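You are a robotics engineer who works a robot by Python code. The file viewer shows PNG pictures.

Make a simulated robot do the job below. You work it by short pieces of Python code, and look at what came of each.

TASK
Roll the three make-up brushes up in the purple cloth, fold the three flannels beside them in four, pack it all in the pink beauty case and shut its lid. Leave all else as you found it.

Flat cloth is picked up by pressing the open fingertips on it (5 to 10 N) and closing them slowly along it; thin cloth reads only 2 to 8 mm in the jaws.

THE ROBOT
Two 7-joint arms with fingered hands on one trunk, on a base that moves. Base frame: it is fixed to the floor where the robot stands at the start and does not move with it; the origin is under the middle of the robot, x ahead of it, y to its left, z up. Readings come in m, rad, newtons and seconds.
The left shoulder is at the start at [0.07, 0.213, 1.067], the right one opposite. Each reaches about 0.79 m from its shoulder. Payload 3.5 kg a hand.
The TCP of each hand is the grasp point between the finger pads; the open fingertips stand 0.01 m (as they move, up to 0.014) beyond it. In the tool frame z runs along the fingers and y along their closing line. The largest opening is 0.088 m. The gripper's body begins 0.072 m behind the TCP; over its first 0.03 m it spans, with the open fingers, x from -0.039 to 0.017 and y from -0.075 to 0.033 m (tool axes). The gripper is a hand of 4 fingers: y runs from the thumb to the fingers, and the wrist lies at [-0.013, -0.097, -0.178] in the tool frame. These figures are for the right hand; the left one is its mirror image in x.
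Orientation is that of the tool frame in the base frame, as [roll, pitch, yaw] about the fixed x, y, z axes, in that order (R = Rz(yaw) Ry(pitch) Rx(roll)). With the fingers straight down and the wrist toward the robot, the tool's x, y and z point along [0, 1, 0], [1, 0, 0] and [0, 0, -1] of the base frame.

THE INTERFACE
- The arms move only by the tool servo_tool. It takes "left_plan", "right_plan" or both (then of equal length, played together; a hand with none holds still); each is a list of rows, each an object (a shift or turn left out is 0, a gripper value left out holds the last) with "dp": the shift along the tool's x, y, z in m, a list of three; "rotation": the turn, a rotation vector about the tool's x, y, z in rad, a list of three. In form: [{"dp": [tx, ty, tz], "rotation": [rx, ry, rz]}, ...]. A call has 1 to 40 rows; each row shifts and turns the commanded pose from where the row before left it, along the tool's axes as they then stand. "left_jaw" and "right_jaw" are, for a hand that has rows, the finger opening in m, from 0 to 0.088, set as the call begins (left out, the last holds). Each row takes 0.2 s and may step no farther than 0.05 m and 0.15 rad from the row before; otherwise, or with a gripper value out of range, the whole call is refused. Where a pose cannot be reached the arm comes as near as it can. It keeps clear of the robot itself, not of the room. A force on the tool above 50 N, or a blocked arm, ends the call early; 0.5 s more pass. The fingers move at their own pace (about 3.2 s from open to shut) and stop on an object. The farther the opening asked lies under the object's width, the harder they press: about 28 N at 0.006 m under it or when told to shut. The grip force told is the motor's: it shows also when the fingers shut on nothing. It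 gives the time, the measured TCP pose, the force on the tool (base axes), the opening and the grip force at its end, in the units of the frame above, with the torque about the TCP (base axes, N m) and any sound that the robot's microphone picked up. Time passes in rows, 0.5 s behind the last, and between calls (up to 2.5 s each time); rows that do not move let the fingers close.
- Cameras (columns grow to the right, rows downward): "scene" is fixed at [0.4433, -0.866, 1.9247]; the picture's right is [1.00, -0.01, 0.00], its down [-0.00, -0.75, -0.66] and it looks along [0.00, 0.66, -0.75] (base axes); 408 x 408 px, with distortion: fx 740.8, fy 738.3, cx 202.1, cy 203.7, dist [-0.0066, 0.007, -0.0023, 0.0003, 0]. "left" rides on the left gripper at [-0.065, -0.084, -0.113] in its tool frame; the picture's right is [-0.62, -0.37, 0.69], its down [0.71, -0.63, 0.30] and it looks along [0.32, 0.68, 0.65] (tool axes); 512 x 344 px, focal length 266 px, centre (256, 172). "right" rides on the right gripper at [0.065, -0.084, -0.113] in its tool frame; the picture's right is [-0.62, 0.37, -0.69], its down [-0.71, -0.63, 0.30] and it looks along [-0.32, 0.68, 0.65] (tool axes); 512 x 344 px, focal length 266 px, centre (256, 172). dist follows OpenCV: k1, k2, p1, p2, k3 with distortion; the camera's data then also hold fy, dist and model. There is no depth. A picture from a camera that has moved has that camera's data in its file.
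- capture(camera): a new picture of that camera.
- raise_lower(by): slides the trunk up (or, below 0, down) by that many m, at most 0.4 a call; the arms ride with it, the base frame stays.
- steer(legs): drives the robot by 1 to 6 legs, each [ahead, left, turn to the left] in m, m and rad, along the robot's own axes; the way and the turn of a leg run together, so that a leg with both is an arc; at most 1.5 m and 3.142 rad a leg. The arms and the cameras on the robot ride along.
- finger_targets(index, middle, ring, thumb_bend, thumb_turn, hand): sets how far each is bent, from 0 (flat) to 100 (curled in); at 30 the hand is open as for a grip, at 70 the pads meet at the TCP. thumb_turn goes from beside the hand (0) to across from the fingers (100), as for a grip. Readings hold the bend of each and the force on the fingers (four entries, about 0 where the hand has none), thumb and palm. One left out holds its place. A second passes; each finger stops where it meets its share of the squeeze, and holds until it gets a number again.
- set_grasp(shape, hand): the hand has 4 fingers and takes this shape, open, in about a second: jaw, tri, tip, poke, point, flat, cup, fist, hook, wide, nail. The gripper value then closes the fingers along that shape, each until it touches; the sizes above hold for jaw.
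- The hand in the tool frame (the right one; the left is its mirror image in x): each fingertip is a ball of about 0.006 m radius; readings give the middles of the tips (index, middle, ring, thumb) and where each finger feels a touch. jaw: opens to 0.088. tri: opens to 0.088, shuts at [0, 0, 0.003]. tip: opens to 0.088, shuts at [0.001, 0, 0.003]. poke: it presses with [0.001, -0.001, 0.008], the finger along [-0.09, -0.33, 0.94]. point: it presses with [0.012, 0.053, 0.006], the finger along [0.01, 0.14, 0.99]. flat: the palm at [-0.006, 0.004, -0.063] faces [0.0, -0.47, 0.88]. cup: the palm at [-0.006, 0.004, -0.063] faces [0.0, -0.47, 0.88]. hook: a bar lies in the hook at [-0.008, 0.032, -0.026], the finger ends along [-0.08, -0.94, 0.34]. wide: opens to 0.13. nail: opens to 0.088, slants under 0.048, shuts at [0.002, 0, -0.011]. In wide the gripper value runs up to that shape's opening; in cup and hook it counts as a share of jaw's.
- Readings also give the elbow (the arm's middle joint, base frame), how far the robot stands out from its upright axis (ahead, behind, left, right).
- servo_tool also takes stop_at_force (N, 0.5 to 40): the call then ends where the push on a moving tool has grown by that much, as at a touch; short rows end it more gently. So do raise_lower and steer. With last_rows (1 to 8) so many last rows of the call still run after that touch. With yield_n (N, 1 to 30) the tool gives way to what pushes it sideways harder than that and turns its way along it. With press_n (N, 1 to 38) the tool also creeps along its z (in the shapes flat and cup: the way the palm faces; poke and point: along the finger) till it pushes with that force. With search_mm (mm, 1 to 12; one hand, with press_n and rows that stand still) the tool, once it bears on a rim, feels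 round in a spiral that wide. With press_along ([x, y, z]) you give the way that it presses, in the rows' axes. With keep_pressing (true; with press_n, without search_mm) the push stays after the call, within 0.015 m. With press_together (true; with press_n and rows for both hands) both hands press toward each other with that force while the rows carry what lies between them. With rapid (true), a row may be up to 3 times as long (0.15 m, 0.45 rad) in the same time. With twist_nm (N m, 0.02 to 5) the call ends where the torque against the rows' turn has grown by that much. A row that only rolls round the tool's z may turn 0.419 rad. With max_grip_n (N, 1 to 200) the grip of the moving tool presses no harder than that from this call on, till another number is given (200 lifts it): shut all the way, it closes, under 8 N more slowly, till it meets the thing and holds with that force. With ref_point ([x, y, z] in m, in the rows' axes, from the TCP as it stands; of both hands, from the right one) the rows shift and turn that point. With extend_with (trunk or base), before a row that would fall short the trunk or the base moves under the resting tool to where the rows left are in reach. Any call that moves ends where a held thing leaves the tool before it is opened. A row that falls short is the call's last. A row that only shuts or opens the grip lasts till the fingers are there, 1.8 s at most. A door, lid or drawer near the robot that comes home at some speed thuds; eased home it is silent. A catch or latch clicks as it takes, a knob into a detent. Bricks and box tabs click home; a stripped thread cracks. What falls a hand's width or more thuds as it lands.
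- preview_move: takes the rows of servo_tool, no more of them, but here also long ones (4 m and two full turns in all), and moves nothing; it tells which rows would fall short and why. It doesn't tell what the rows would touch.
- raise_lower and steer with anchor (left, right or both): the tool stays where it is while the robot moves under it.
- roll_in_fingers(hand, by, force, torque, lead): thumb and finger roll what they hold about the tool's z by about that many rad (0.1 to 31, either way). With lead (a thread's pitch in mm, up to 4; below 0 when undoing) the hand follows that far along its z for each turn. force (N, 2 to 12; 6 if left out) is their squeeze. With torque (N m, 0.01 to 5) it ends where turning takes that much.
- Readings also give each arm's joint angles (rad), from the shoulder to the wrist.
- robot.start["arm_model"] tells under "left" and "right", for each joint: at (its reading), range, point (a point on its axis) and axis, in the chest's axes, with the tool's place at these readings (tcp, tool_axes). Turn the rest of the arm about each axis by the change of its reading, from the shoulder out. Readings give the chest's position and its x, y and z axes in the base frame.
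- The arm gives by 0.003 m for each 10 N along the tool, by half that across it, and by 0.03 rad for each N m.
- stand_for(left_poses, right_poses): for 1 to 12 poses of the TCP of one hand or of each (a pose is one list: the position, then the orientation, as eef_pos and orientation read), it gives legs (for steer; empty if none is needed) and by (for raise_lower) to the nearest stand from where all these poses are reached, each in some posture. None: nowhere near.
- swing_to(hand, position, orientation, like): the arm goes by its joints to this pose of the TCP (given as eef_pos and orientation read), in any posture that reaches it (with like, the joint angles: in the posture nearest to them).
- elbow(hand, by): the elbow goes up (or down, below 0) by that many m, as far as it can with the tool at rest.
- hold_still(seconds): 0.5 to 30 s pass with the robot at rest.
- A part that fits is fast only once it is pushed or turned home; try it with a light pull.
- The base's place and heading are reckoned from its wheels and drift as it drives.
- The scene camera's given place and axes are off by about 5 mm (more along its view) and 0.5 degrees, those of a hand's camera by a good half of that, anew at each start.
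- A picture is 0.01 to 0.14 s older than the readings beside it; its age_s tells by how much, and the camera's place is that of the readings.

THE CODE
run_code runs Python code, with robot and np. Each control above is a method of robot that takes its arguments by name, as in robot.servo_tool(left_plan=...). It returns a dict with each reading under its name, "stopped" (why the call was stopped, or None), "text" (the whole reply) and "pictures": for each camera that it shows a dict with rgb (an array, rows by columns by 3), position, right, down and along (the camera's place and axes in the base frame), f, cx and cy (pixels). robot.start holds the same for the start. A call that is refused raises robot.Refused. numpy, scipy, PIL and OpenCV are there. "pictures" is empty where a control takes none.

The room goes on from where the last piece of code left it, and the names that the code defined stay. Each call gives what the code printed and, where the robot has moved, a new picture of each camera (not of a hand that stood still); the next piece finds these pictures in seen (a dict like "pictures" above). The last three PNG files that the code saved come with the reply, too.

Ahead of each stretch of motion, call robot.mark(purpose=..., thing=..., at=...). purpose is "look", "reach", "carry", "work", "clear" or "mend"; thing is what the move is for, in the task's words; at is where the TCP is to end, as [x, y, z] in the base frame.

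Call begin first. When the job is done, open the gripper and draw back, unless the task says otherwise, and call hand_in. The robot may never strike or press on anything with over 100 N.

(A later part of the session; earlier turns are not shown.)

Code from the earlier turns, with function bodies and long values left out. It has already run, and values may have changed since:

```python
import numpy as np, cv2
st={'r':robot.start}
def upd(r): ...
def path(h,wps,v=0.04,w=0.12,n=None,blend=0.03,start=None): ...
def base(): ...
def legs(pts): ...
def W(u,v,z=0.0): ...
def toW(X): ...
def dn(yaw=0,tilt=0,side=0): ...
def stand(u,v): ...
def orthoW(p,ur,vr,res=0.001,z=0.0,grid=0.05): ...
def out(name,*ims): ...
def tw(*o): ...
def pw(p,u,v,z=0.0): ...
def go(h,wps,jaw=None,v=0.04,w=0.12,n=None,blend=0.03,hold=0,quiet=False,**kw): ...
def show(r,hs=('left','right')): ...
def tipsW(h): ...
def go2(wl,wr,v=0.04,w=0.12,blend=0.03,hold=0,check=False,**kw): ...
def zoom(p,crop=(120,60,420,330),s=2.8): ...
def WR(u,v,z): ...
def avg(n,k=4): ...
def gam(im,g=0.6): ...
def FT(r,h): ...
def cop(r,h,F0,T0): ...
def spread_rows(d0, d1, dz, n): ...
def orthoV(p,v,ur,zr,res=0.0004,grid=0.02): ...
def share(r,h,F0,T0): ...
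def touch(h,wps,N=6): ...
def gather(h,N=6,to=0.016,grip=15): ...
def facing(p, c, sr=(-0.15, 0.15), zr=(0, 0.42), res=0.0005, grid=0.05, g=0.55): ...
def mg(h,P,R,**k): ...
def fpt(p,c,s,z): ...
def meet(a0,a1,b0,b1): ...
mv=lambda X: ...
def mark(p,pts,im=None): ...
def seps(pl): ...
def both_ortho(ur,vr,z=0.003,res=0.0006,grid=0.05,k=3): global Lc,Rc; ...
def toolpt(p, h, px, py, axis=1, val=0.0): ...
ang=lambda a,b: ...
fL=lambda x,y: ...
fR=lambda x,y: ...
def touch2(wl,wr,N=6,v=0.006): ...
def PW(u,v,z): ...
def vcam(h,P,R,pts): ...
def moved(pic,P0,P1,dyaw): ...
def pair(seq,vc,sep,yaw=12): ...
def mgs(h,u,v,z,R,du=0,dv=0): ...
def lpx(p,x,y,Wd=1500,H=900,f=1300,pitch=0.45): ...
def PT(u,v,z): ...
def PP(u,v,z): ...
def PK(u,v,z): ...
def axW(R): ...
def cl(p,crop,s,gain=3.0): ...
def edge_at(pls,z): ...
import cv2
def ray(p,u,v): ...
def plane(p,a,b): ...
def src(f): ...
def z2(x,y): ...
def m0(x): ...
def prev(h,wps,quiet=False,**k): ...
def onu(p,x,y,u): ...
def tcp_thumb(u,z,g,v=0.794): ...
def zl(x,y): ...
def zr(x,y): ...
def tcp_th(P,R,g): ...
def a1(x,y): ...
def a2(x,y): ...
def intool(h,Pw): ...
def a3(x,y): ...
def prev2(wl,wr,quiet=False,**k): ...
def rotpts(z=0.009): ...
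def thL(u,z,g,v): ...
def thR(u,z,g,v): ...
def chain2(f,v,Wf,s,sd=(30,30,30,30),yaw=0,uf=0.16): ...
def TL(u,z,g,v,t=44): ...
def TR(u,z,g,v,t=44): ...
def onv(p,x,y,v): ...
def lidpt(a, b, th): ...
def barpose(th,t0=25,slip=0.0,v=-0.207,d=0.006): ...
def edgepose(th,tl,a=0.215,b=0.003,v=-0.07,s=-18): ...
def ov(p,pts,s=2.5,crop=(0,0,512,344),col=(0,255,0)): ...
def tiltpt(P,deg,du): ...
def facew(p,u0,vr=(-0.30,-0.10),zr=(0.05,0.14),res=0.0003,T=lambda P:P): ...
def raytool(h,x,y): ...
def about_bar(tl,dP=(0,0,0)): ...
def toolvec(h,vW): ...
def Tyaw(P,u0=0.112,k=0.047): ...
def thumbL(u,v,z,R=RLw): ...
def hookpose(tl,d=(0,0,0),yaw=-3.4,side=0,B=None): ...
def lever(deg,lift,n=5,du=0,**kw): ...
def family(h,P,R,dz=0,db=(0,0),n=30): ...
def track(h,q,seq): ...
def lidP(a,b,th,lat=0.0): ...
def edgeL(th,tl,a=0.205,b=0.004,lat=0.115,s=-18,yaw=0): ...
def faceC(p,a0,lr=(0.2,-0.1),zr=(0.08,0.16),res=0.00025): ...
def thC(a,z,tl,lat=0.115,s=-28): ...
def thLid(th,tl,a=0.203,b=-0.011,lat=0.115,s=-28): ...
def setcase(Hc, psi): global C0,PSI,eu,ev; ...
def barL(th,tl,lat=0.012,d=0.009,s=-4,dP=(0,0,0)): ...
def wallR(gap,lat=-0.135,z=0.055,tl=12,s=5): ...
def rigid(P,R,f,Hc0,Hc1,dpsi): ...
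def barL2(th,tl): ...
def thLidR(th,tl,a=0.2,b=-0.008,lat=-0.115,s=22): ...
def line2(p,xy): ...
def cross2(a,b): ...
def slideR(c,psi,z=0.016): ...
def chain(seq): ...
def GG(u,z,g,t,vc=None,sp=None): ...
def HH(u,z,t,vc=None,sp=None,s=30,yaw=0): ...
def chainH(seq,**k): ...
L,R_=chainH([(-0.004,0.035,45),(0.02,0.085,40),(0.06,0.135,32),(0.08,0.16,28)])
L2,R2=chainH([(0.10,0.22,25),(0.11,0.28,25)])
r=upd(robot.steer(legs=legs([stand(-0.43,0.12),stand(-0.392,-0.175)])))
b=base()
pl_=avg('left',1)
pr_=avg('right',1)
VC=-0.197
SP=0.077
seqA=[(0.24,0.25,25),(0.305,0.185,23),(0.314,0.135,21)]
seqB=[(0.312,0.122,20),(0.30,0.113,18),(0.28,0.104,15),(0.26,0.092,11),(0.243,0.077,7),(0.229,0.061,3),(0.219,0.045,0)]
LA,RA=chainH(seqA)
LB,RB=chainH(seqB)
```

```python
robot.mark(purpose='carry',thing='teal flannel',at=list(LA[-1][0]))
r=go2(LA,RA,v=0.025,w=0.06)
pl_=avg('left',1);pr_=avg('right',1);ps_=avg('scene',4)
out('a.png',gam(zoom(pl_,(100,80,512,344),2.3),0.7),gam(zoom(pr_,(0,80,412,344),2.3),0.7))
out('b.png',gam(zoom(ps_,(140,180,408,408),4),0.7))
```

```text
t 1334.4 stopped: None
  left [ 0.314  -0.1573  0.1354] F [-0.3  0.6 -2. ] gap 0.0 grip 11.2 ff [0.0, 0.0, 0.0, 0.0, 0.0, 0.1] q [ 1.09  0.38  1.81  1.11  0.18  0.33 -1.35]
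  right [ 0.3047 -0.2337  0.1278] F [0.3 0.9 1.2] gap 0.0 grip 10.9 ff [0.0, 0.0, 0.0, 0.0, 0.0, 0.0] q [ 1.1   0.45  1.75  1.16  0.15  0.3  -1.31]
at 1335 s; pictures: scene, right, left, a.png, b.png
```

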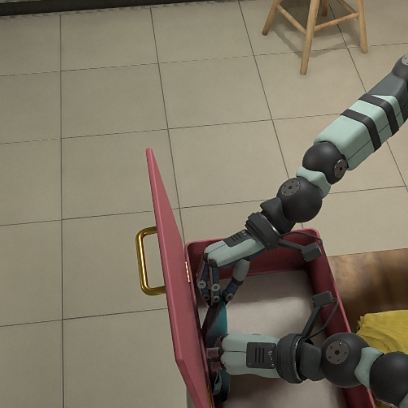

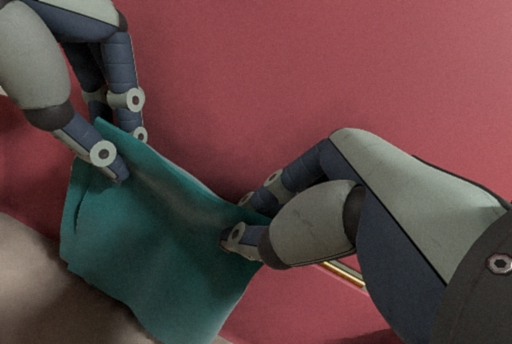

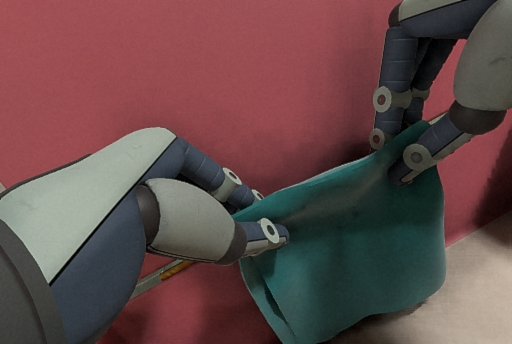

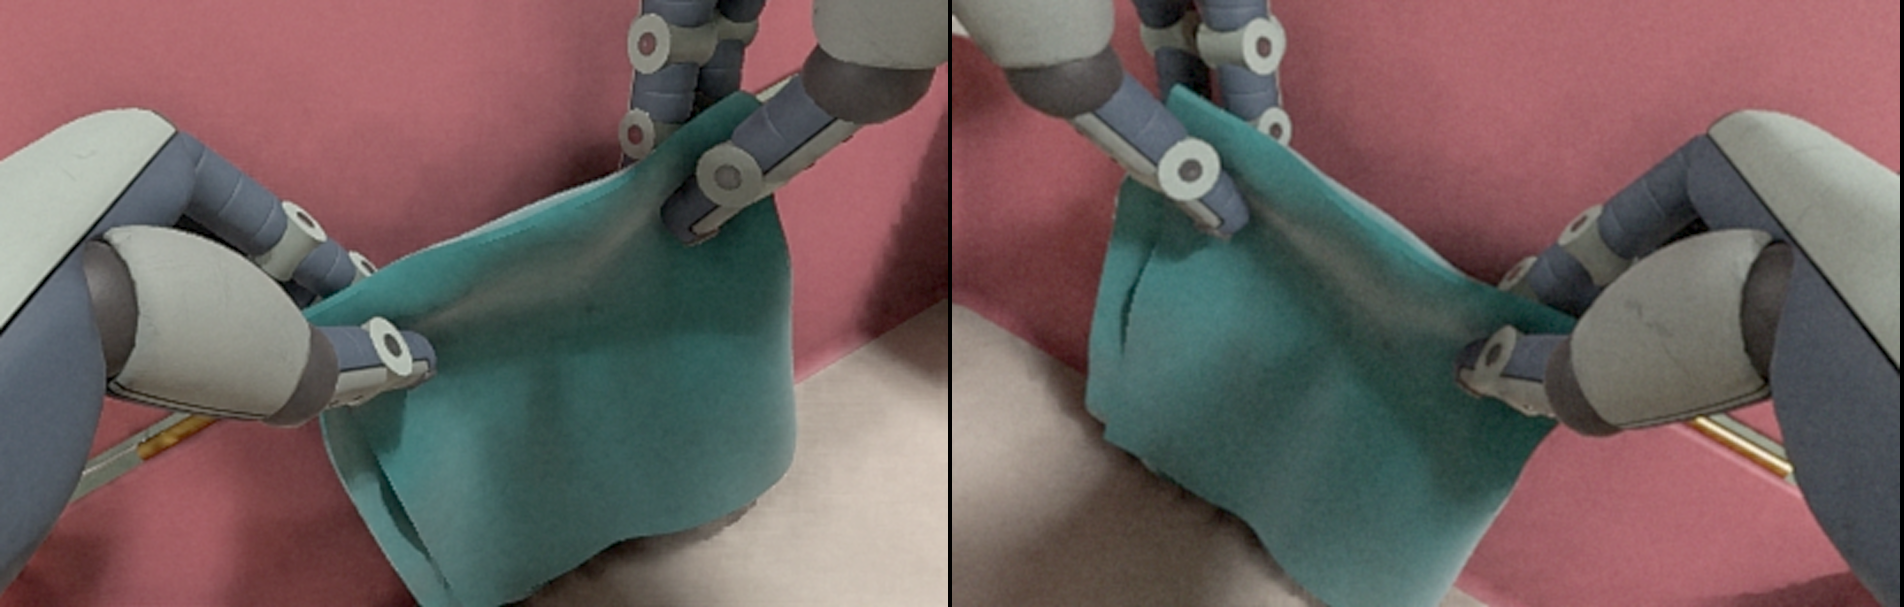

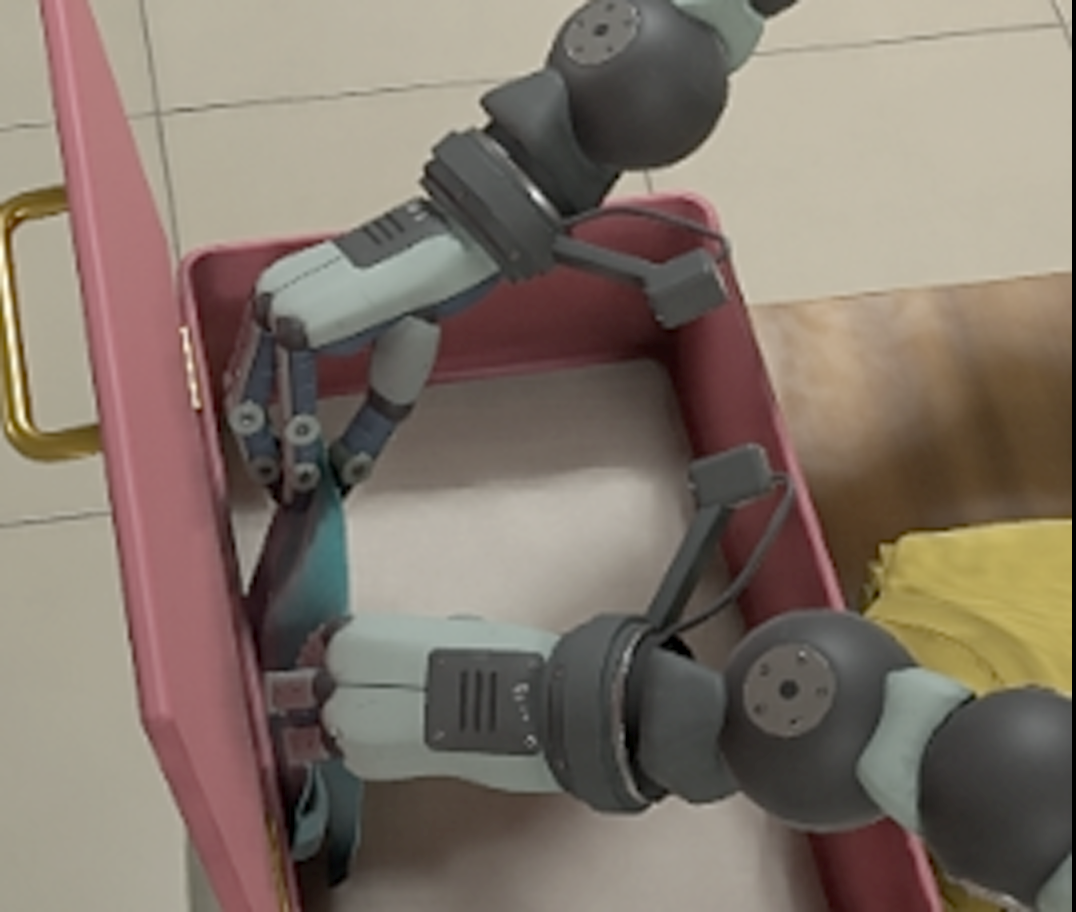

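```python
pl_=avg('left',3);pr_=avg('right',3)
# notch in the lower edge
print(tw((pl_,100+622/2.3,80+541/2.3),(pr_,(1243-952)/2.3,80+522/2.3)))
im=cv2.cvtColor(pl_['rgb'],cv2.COLOR_RGB2BGR)
out('a.png',gam(zoom(pl_,(220,220,470,344),3.8),0.6),gam(zoom(pr_,(40,220,290,344),3.8),0.6))
print(onv(pl_,100+900/2.3,80+325/2.3,-0.3), [pw(pl_,100+x/2.3,80+y/2.3,0.008).round(3) for x,y in [(800,383),(940,303)]])
```

```text
(array([ 0.3018, -0.1896,  0.0309]), [0.0, 0.0])
[ 0.309  -0.3     0.0446] [array([ 0.333, -0.284,  0.008]), array([ 0.333, -0.347,  0.008])]
at 1335 s; pictures: a.png
```

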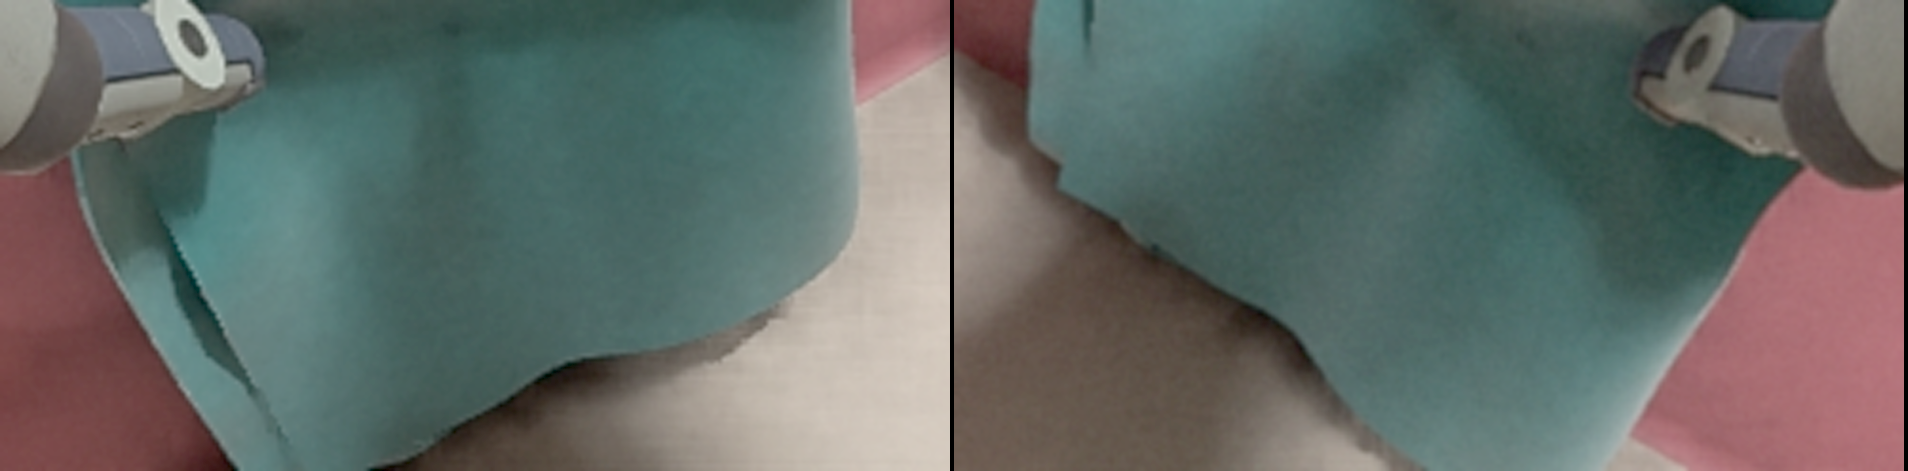

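```python
seqB=[(0.314,0.112,21),(0.297,0.107,19),(0.276,0.103,16),(0.255,0.095,12)]
LB,RB=chainH(seqB)
robot.mark(purpose='carry',thing='teal flannel',at=list(LB[-1][0]))
r=go2(LB,RB,v=0.012,w=0.05,blend=0.006)
pl_=avg('left',3);pr_=avg('right',3);ps_=avg('scene',4)
out('a.png',gam(zoom(pl_,(100,80,512,344),2.3),0.7),gam(zoom(pr_,(0,80,412,344),2.3),0.7))
out('b.png',gam(zoom(ps_,(140,180,408,408),4),0.7))
```

```text
t 1337.0 stopped: None
  left [ 0.2545 -0.1591  0.0957] F [-0.   0.5 -2.4] gap 0.0 grip 11.1 ff [0.1, 0.0, 0.0, 0.0, 0.0, 0.1] q [ 1.01  0.47  1.84  1.31  0.31  0.44 -1.24]
  right [ 0.2461 -0.2363  0.0877] F [0.4 1.3 0.9] gap 0.0 grip 10.8 ff [0.0, 0.1, 0.1, 0.0, 0.1, 0.1] q [ 1.03  0.54  1.76  1.35  0.28  0.4  -1.2 ]
at 1337 s; pictures: scene, right, left, a.png, b.png
```

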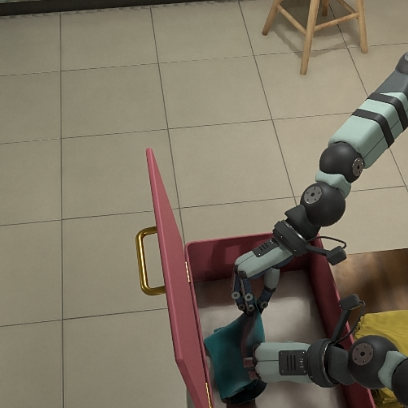

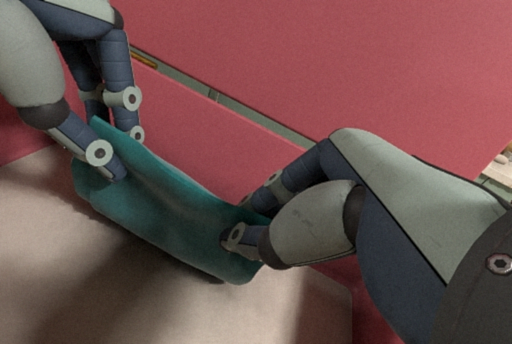

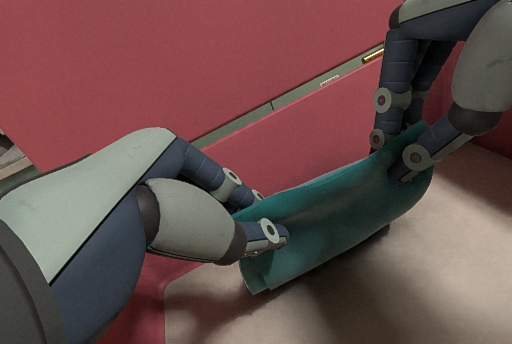

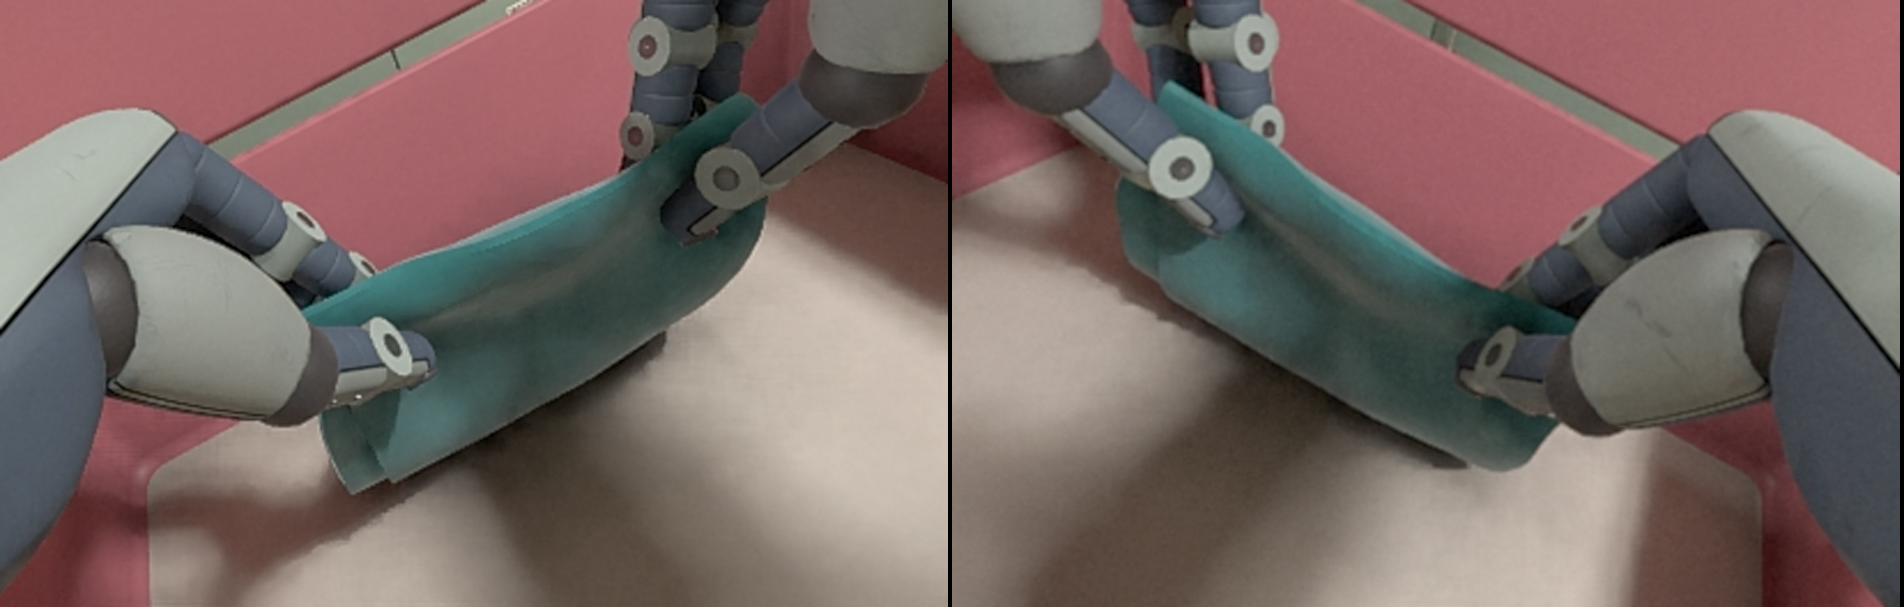

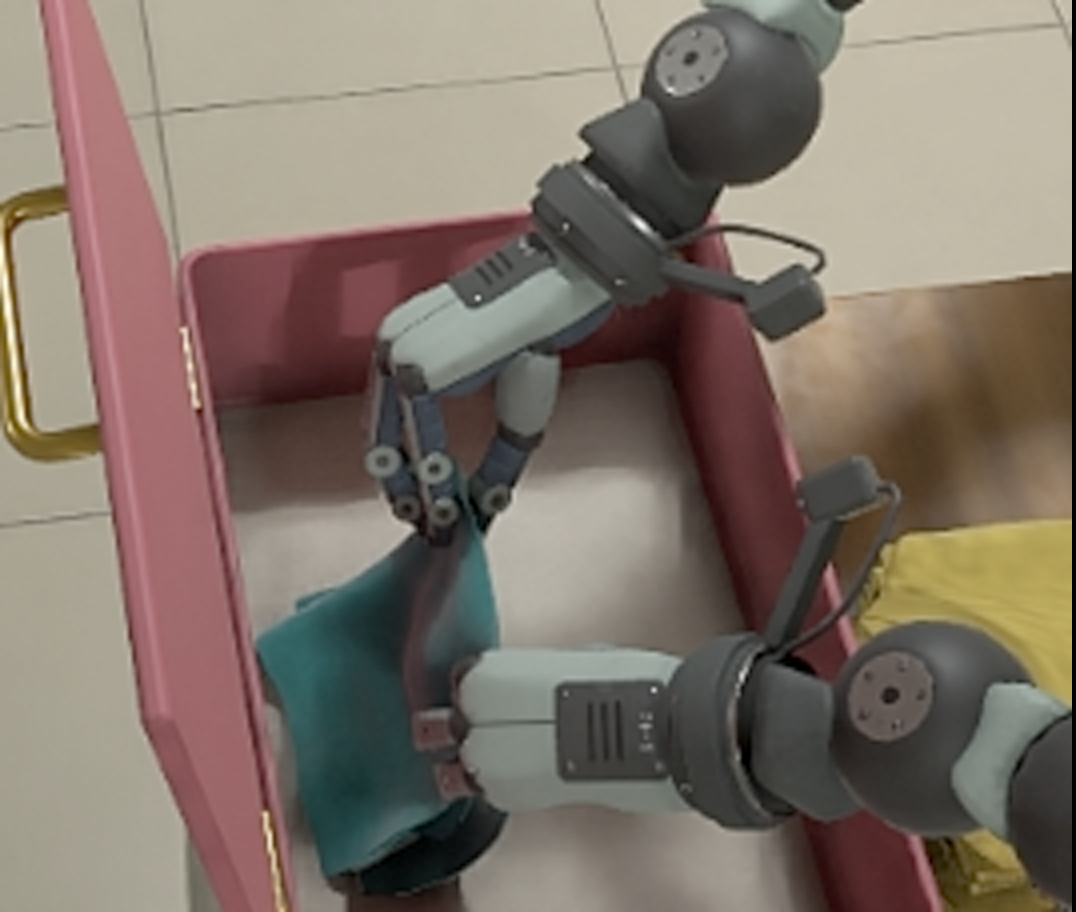

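```python
seqB=[(0.239,0.082,8),(0.227,0.064,4),(0.22,0.044,0)]
LB,RB=chainH(seqB)
robot.mark(purpose='carry',thing='teal flannel',at=list(LB[-1][0]))
r=go2(LB,RB,v=0.008,w=0.05,blend=0.006,stop_at_force=4)
pl_=avg('left',3);pr_=avg('right',3);ps_=avg('scene',4)
out('a.png',gam(zoom(pl_,(100,80,512,344),2.3),0.7),gam(zoom(pr_,(0,80,412,344),2.3),0.7))
out('b.png',gam(zoom(ps_,(140,180,408,408),4),0.7))
```

```text
t 1340.3 stopped: None
  left [ 0.2203 -0.1583  0.0432] F [-0.3  0.  -1.8] gap 0.0 grip 11.3 ff [0.0, 0.1, 0.0, 0.1, 0.1, 0.0] q [ 0.97  0.43  1.86  1.23  0.48  0.4  -1.13]
  right [ 0.2113 -0.2351  0.0364] F [0.6 1.3 1.2] gap 0.0 grip 11.3 ff [0.1, 0.1, 0.0, 0.0, 0.0, 0.1] q [ 1.    0.5   1.78  1.28  0.44  0.36 -1.09]
at 1340 s; pictures: scene, right, left, a.png, b.png
```

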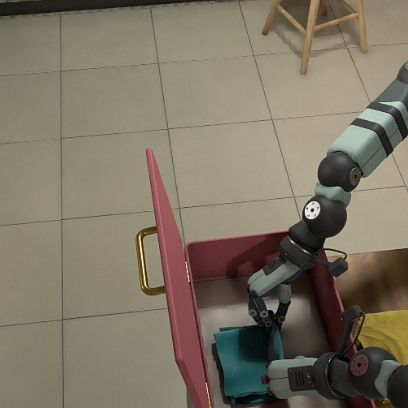

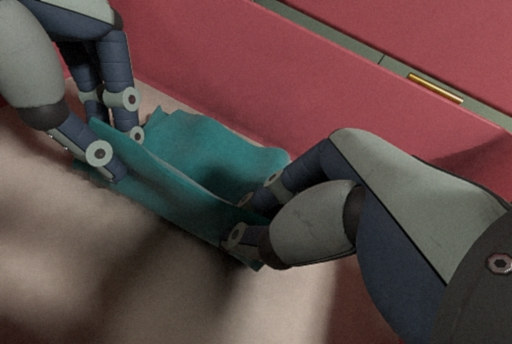

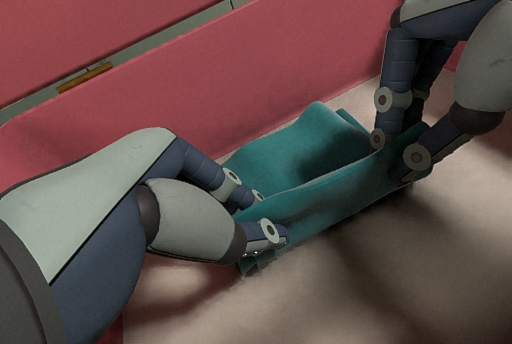

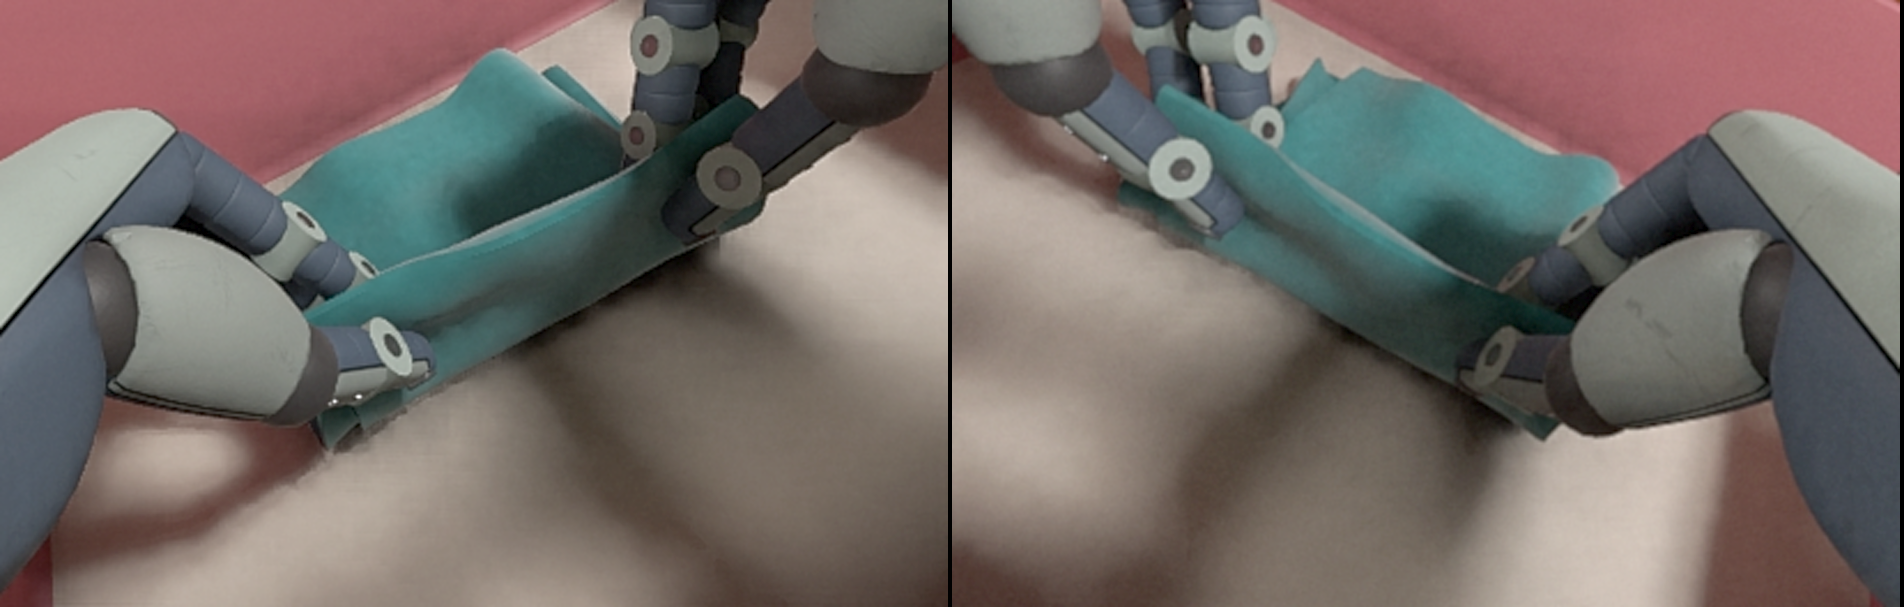

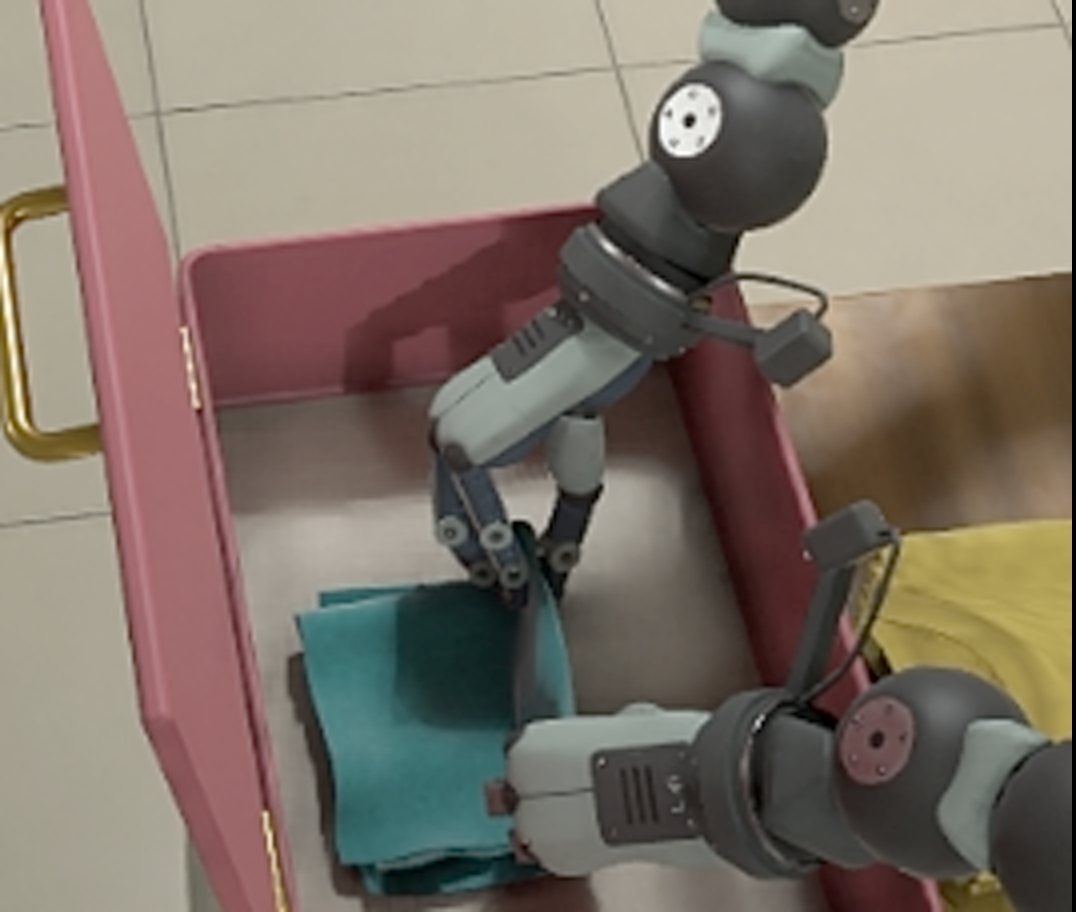

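```python
robot.mark(purpose='clear',thing='teal flannel',at=list(W(0.222,-0.15,0.12)))
LB,RB=chainH([(0.22,0.046,0)])
pl=dict(left_plan=path('left',LB,n=6),right_plan=path('right',RB,n=6))
r=upd(robot.servo_tool(**pl,left_jaw=0.045,right_jaw=0.045));show(r)
LB,RB=chainH([(0.22,0.075,0),(0.222,0.12,3)])
r=go2(LB,RB,v=0.015,w=0.05)
pl_=avg('left',3);pr_=avg('right',3);ps_=avg('scene',4)
out('a.png',gam(orthoW(pl_,(0.1,0.36),(-0.38,-0.02),0.0004,0.015),0.7),gam(orthoW(pr_,(0.1,0.36),(-0.38,-0.02),0.0004,0.015),0.7))
out('b.png',gam(zoom(ps_,(140,180,408,408),4),0.7))
```

```text
t 1342.5 stopped: None
  left [ 0.2197 -0.1588  0.0457] F [-0.2  0.6 -1.8] gap 0.0448 grip 0.1 ff [0.0, 0.0, 0.0, 0.0, 0.0, 0.0] q [ 0.98  0.44  1.86  1.24  0.49  0.41 -1.13]
  right [ 0.2112 -0.2351  0.0378] F [0.4 0.6 1.3] gap 0.0451 grip 0.0 ff [0.0, 0.0, 0.0, 0.0, 0.0, 0.0] q [ 1.    0.51  1.78  1.29  0.45  0.36 -1.09]
t 1344.8 stopped: None
  left [ 0.222  -0.1582  0.1205] F [-0.1  0.6 -1.9] gap 0.0448 grip 0.1 ff [0.0, 0.0, 0.0, 0.1, 0.1, 0.0] q [ 1.06  0.51  1.93  1.44  0.62  0.51 -1.02]
  right [ 0.2121 -0.2354  0.1131] F [0.1 1.  1.2] gap 0.0451 grip 0.0 ff [0.1, 0.0, 0.0, 0.0, 0.0, 0.0] q [ 1.08  0.59  1.85  1.49  0.58  0.46 -1.  ]
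at 1345 s; pictures: scene, right, left, a.png, b.png
```

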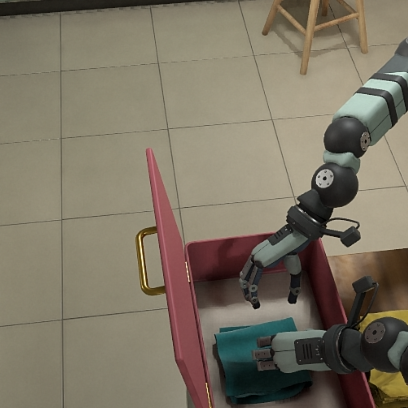

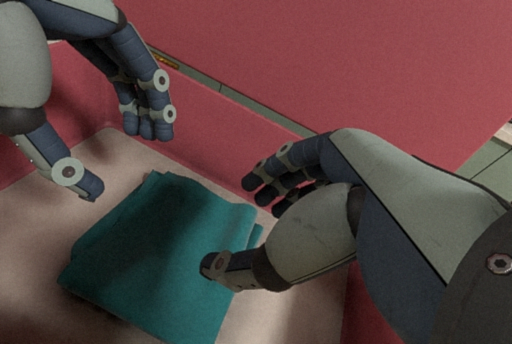

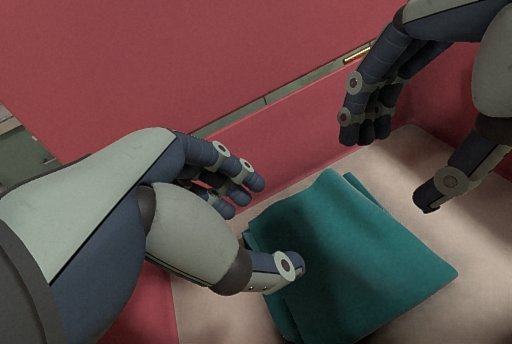

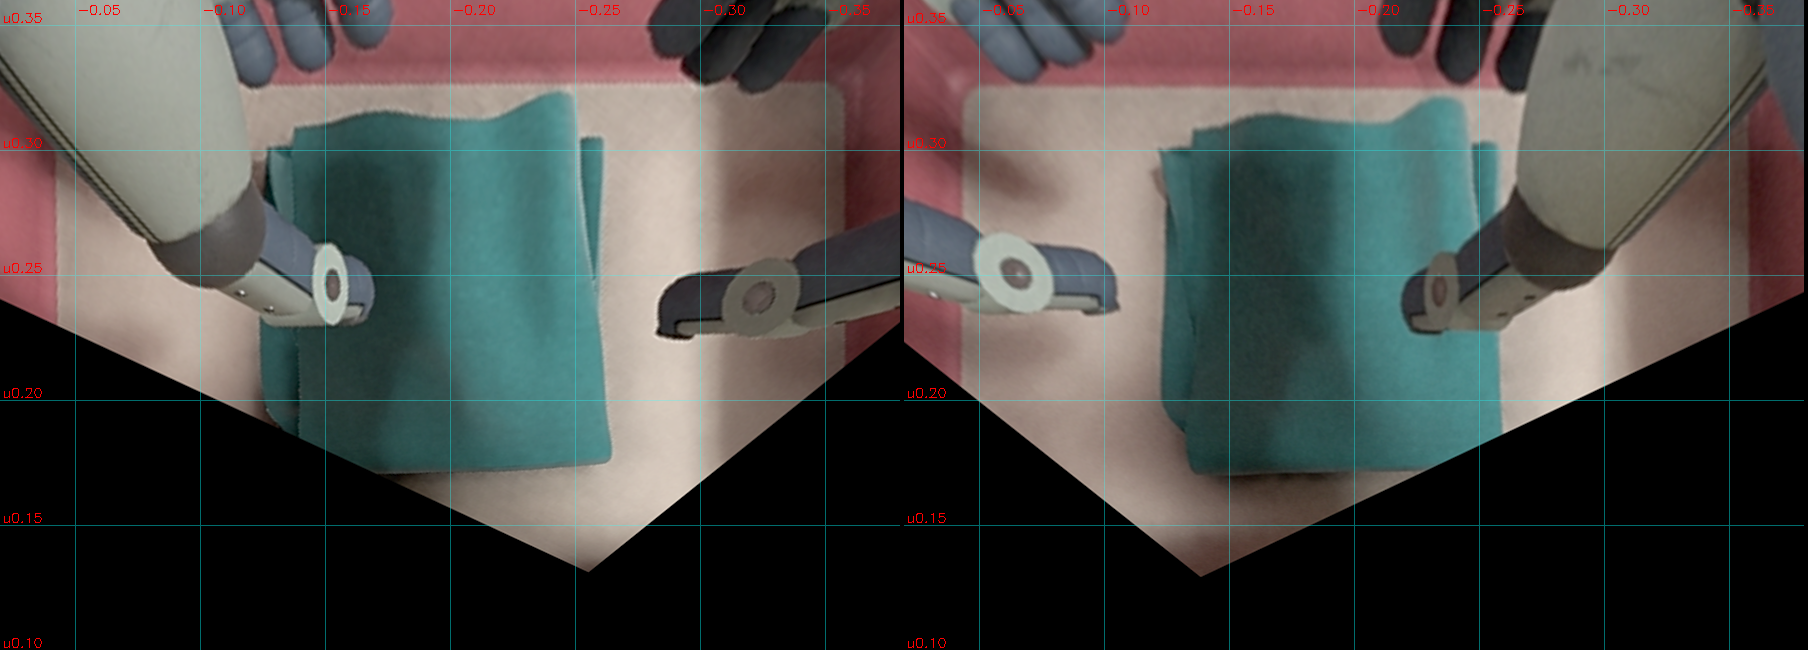

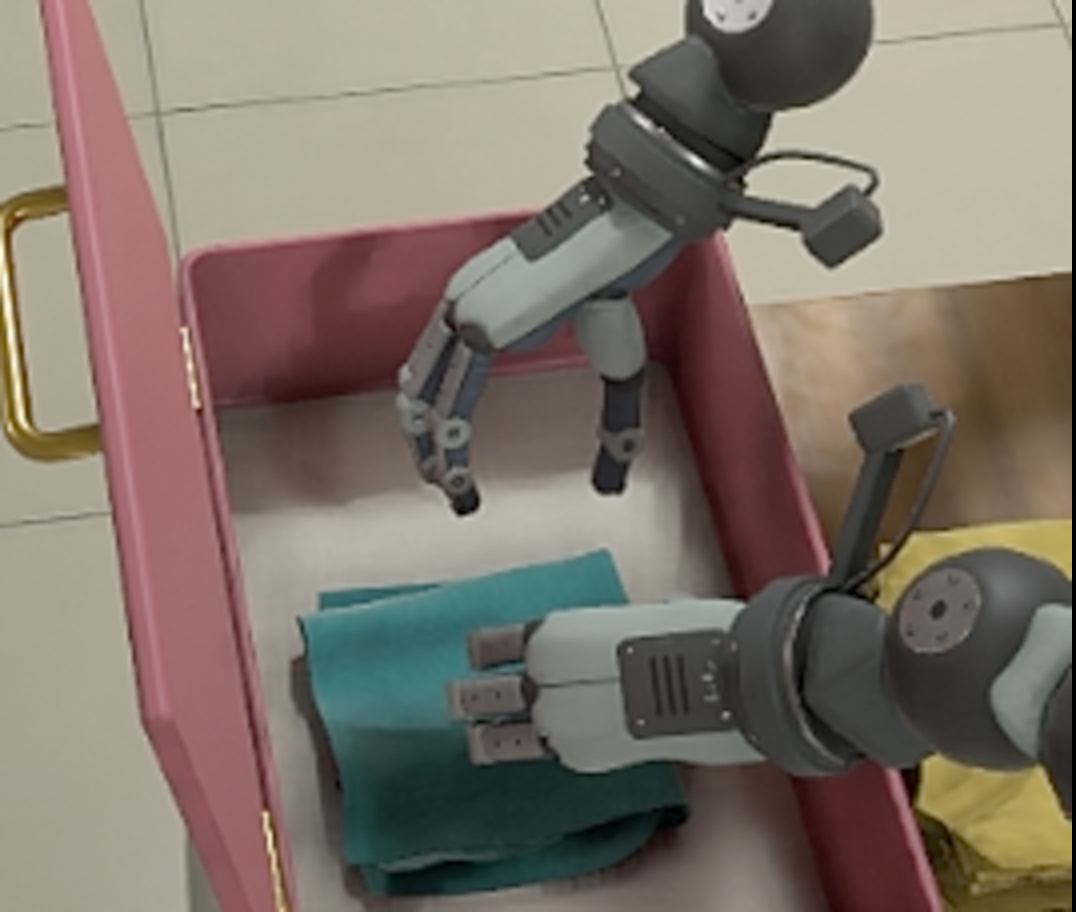

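```python
for dz in [0,-0.06,-0.12]:
  for db in [(0,0),(0.005,0.08)]:
    print(dz,db,'pick',mg('left',W(0.2725,0.18,0.01),dn(-16,0,0),dz=dz,db=db),'place',mg('left',W(0.158,-0.205,0.028),dn(0,-25,0),dz=dz,db=db))
print(toW(st['r']['chest position']))
```

```text
0 (0, 0) pick (0.47, array([ 1.29,  0.46,  0.64,  0.4 , -0.04, -0.49, -0.96])) place (0.18, array([ 1.22, -0.22,  1.92,  0.34,  1.14,  0.58, -1.23]))
0 (0.005, 0.08) pick (0.87, array([ 1.41,  0.49,  0.82,  0.8 ,  0.19, -0.18, -1.12])) place None
-0.06 (0, 0) pick (0.85, array([ 1.57,  0.57,  0.56,  0.78,  0.04, -0.38, -0.99])) place (0.23, array([ 1.51, -0.17,  1.29,  0.69,  1.21, -0.  , -0.67]))
-0.06 (0.005, 0.08) pick (1.0, array([ 1.56,  0.6 ,  0.9 ,  1.01,  0.34, -0.12, -1.18])) place None
-0.12 (0, 0) pick (1.0, array([ 1.79,  0.6 ,  0.43,  0.95,  0.06, -0.38, -0.93])) place (0.25, array([ 1.73, -0.15,  1.08,  0.9 ,  1.15, -0.26, -0.45]))
-0.12 (0.005, 0.08) pick (0.91, array([ 1.65,  0.68,  1.07,  1.11,  0.55, -0.08, -1.27])) place None
[-0.3872 -0.1829  0.4326]
at 1345 s; pictures: none, as the robot has not moved
```

```python
wl=[(W(0.222,-0.14,0.19),dn(0,3,-26)),(W(0.235,0.02,0.21),dn(-8,2,-12)),(W(0.265,0.18,0.20),dn(-16,0,0))]
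wr=[(WR(0.215,-0.25,0.19),dn(0,3,28)),(WR(0.15,-0.33,0.26),dn(0,8,22)),(WR(0.08,-0.39,0.32),dn(5,10,18))]
robot.mark(purpose='reach',thing='roll of brushes in the purple cloth',at=list(wl[-1][0]))
r=go2(wl,wr,check=True,left_jaw=0.078)
r=upd(robot.raise_lower(by=-0.08));show(r)
pl_=avg('left',6)
out('a.png',gam(orthoW(pl_,(0.17,0.39),(0.02,0.36),0.00025,0.018),0.7))
out('b.png',gam(zoom(pl_,(60,100,512,344),3.5),0.7))
```

```text
t 1348.3 stopped: None
  left [0.2653 0.1794 0.201 ] F [-0.8  0.1 -1.5] gap 0.0775 grip 0.0 ff [0.0, 0.1, 0.1, 0.1, 0.1, 0.0] q [ 1.48  0.79  1.82  0.87  1.04  0.02 -1.83]
  right [ 0.0704 -0.3906  0.3128] F [0.4 0.7 0.8] gap 0.0451 grip 0.0 ff [0.0, 0.0, 0.1, 0.0, 0.0, 0.0] q [ 1.44  1.26  2.12  2.31  1.19  0.25 -0.58]
t 1349.9 stopped: None
  left [0.2646 0.179  0.1212] F [-0.8  0.3 -1.7] gap 0.0775 grip 0.0 ff [0.0, 0.1, 0.0, 0.0, 0.0, 0.0] q [ 1.47  0.79  1.86  0.86  1.06  0.04 -1.84]
  right [ 0.0702 -0.3903  0.2329] F [0.5 0.6 0.8] gap 0.0451 grip 0.0 ff [0.1, 0.1, 0.0, 0.0, 0.1, 0.0] q [ 1.47  1.27  2.09  2.32  1.18  0.25 -0.58]
at 1350 s; pictures: scene, right, left, a.png, b.png
```

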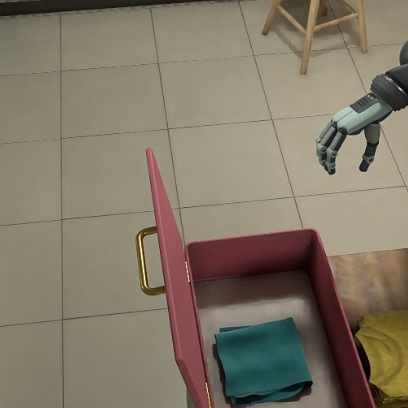

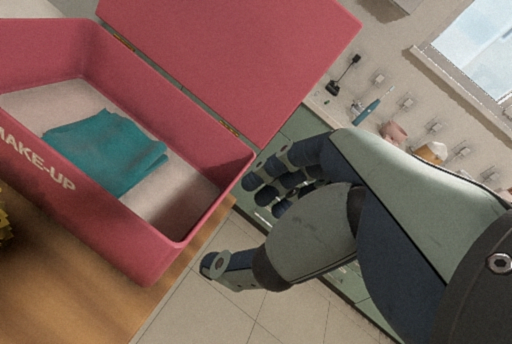

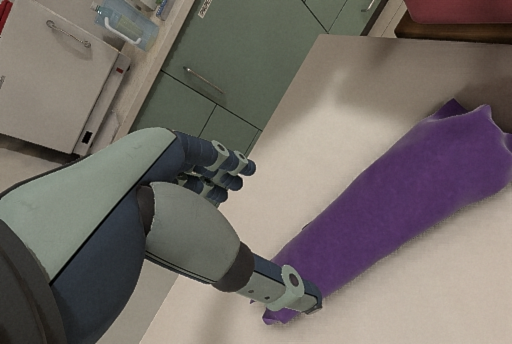

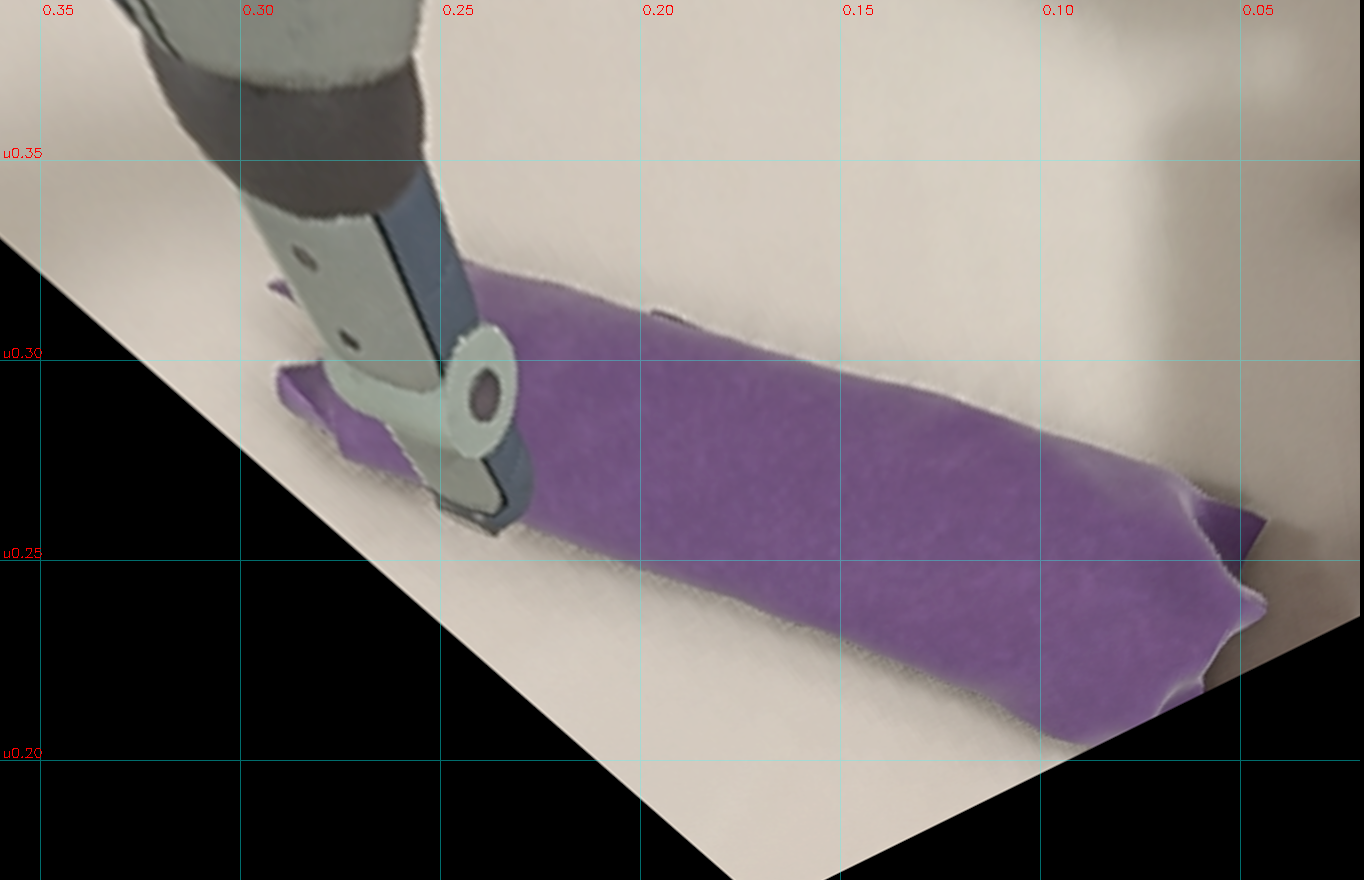

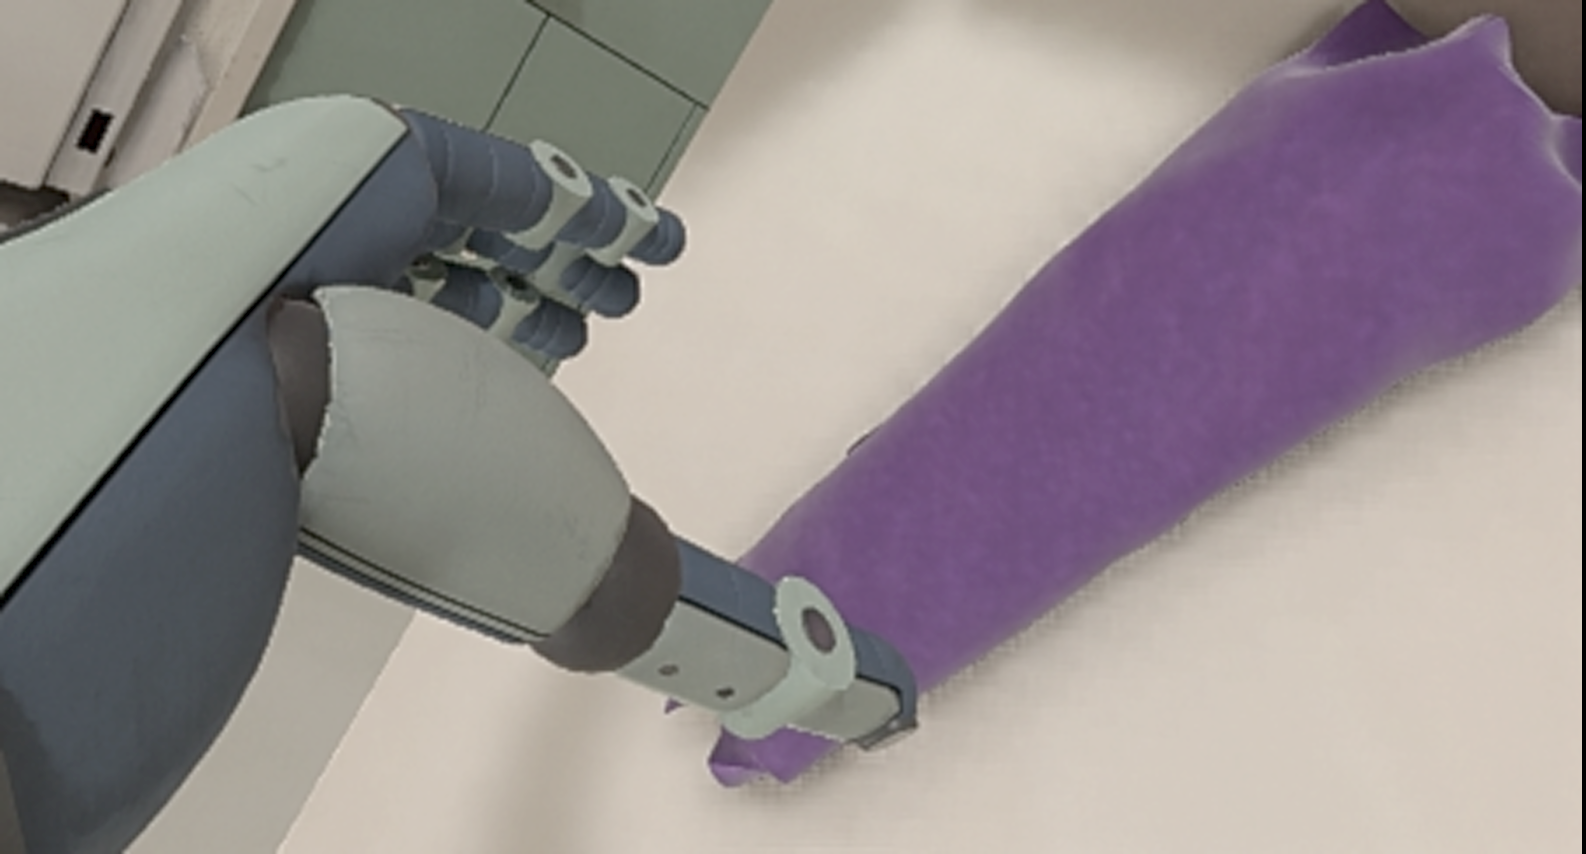

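```python
Rr=dn(-17,0,0)
print(prev('left',[(W(0.269,0.166,0.06),Rr),(W(0.269,0.166,0.009),Rr)],quiet=True))
robot.mark(purpose='reach',thing='roll of brushes in the purple cloth',at=list(W(0.269,0.166,0.009)))
r=go('left',[(W(0.269,0.166,0.07),Rr),(W(0.269,0.166,0.03),Rr)],jaw=0.084,v=0.02)
print(tipsW('left').round(4))
pl_=avg('left',4)
out('b.png',gam(zoom(pl_,(60,60,512,344),3.5),0.7))
```

```text
every row is in reach
t 1352.3 stopped: None
  left [0.27   0.1669 0.0303] F [-1.   0.3 -1.6] gap 0.0797 grip 0.0 ff [0.1, 0.0, 0.1, 0.0, 0.0, 0.1] q [ 1.32  0.71  1.78  0.77  0.84 -0.03 -1.88]
[[0.3129 0.1484 0.0275]
 [0.3193 0.1621 0.0271]
 [0.3224 0.1758 0.0303]
 [0.2234 0.1822 0.029 ]]
at 1352 s; pictures: scene, left, b.png
```

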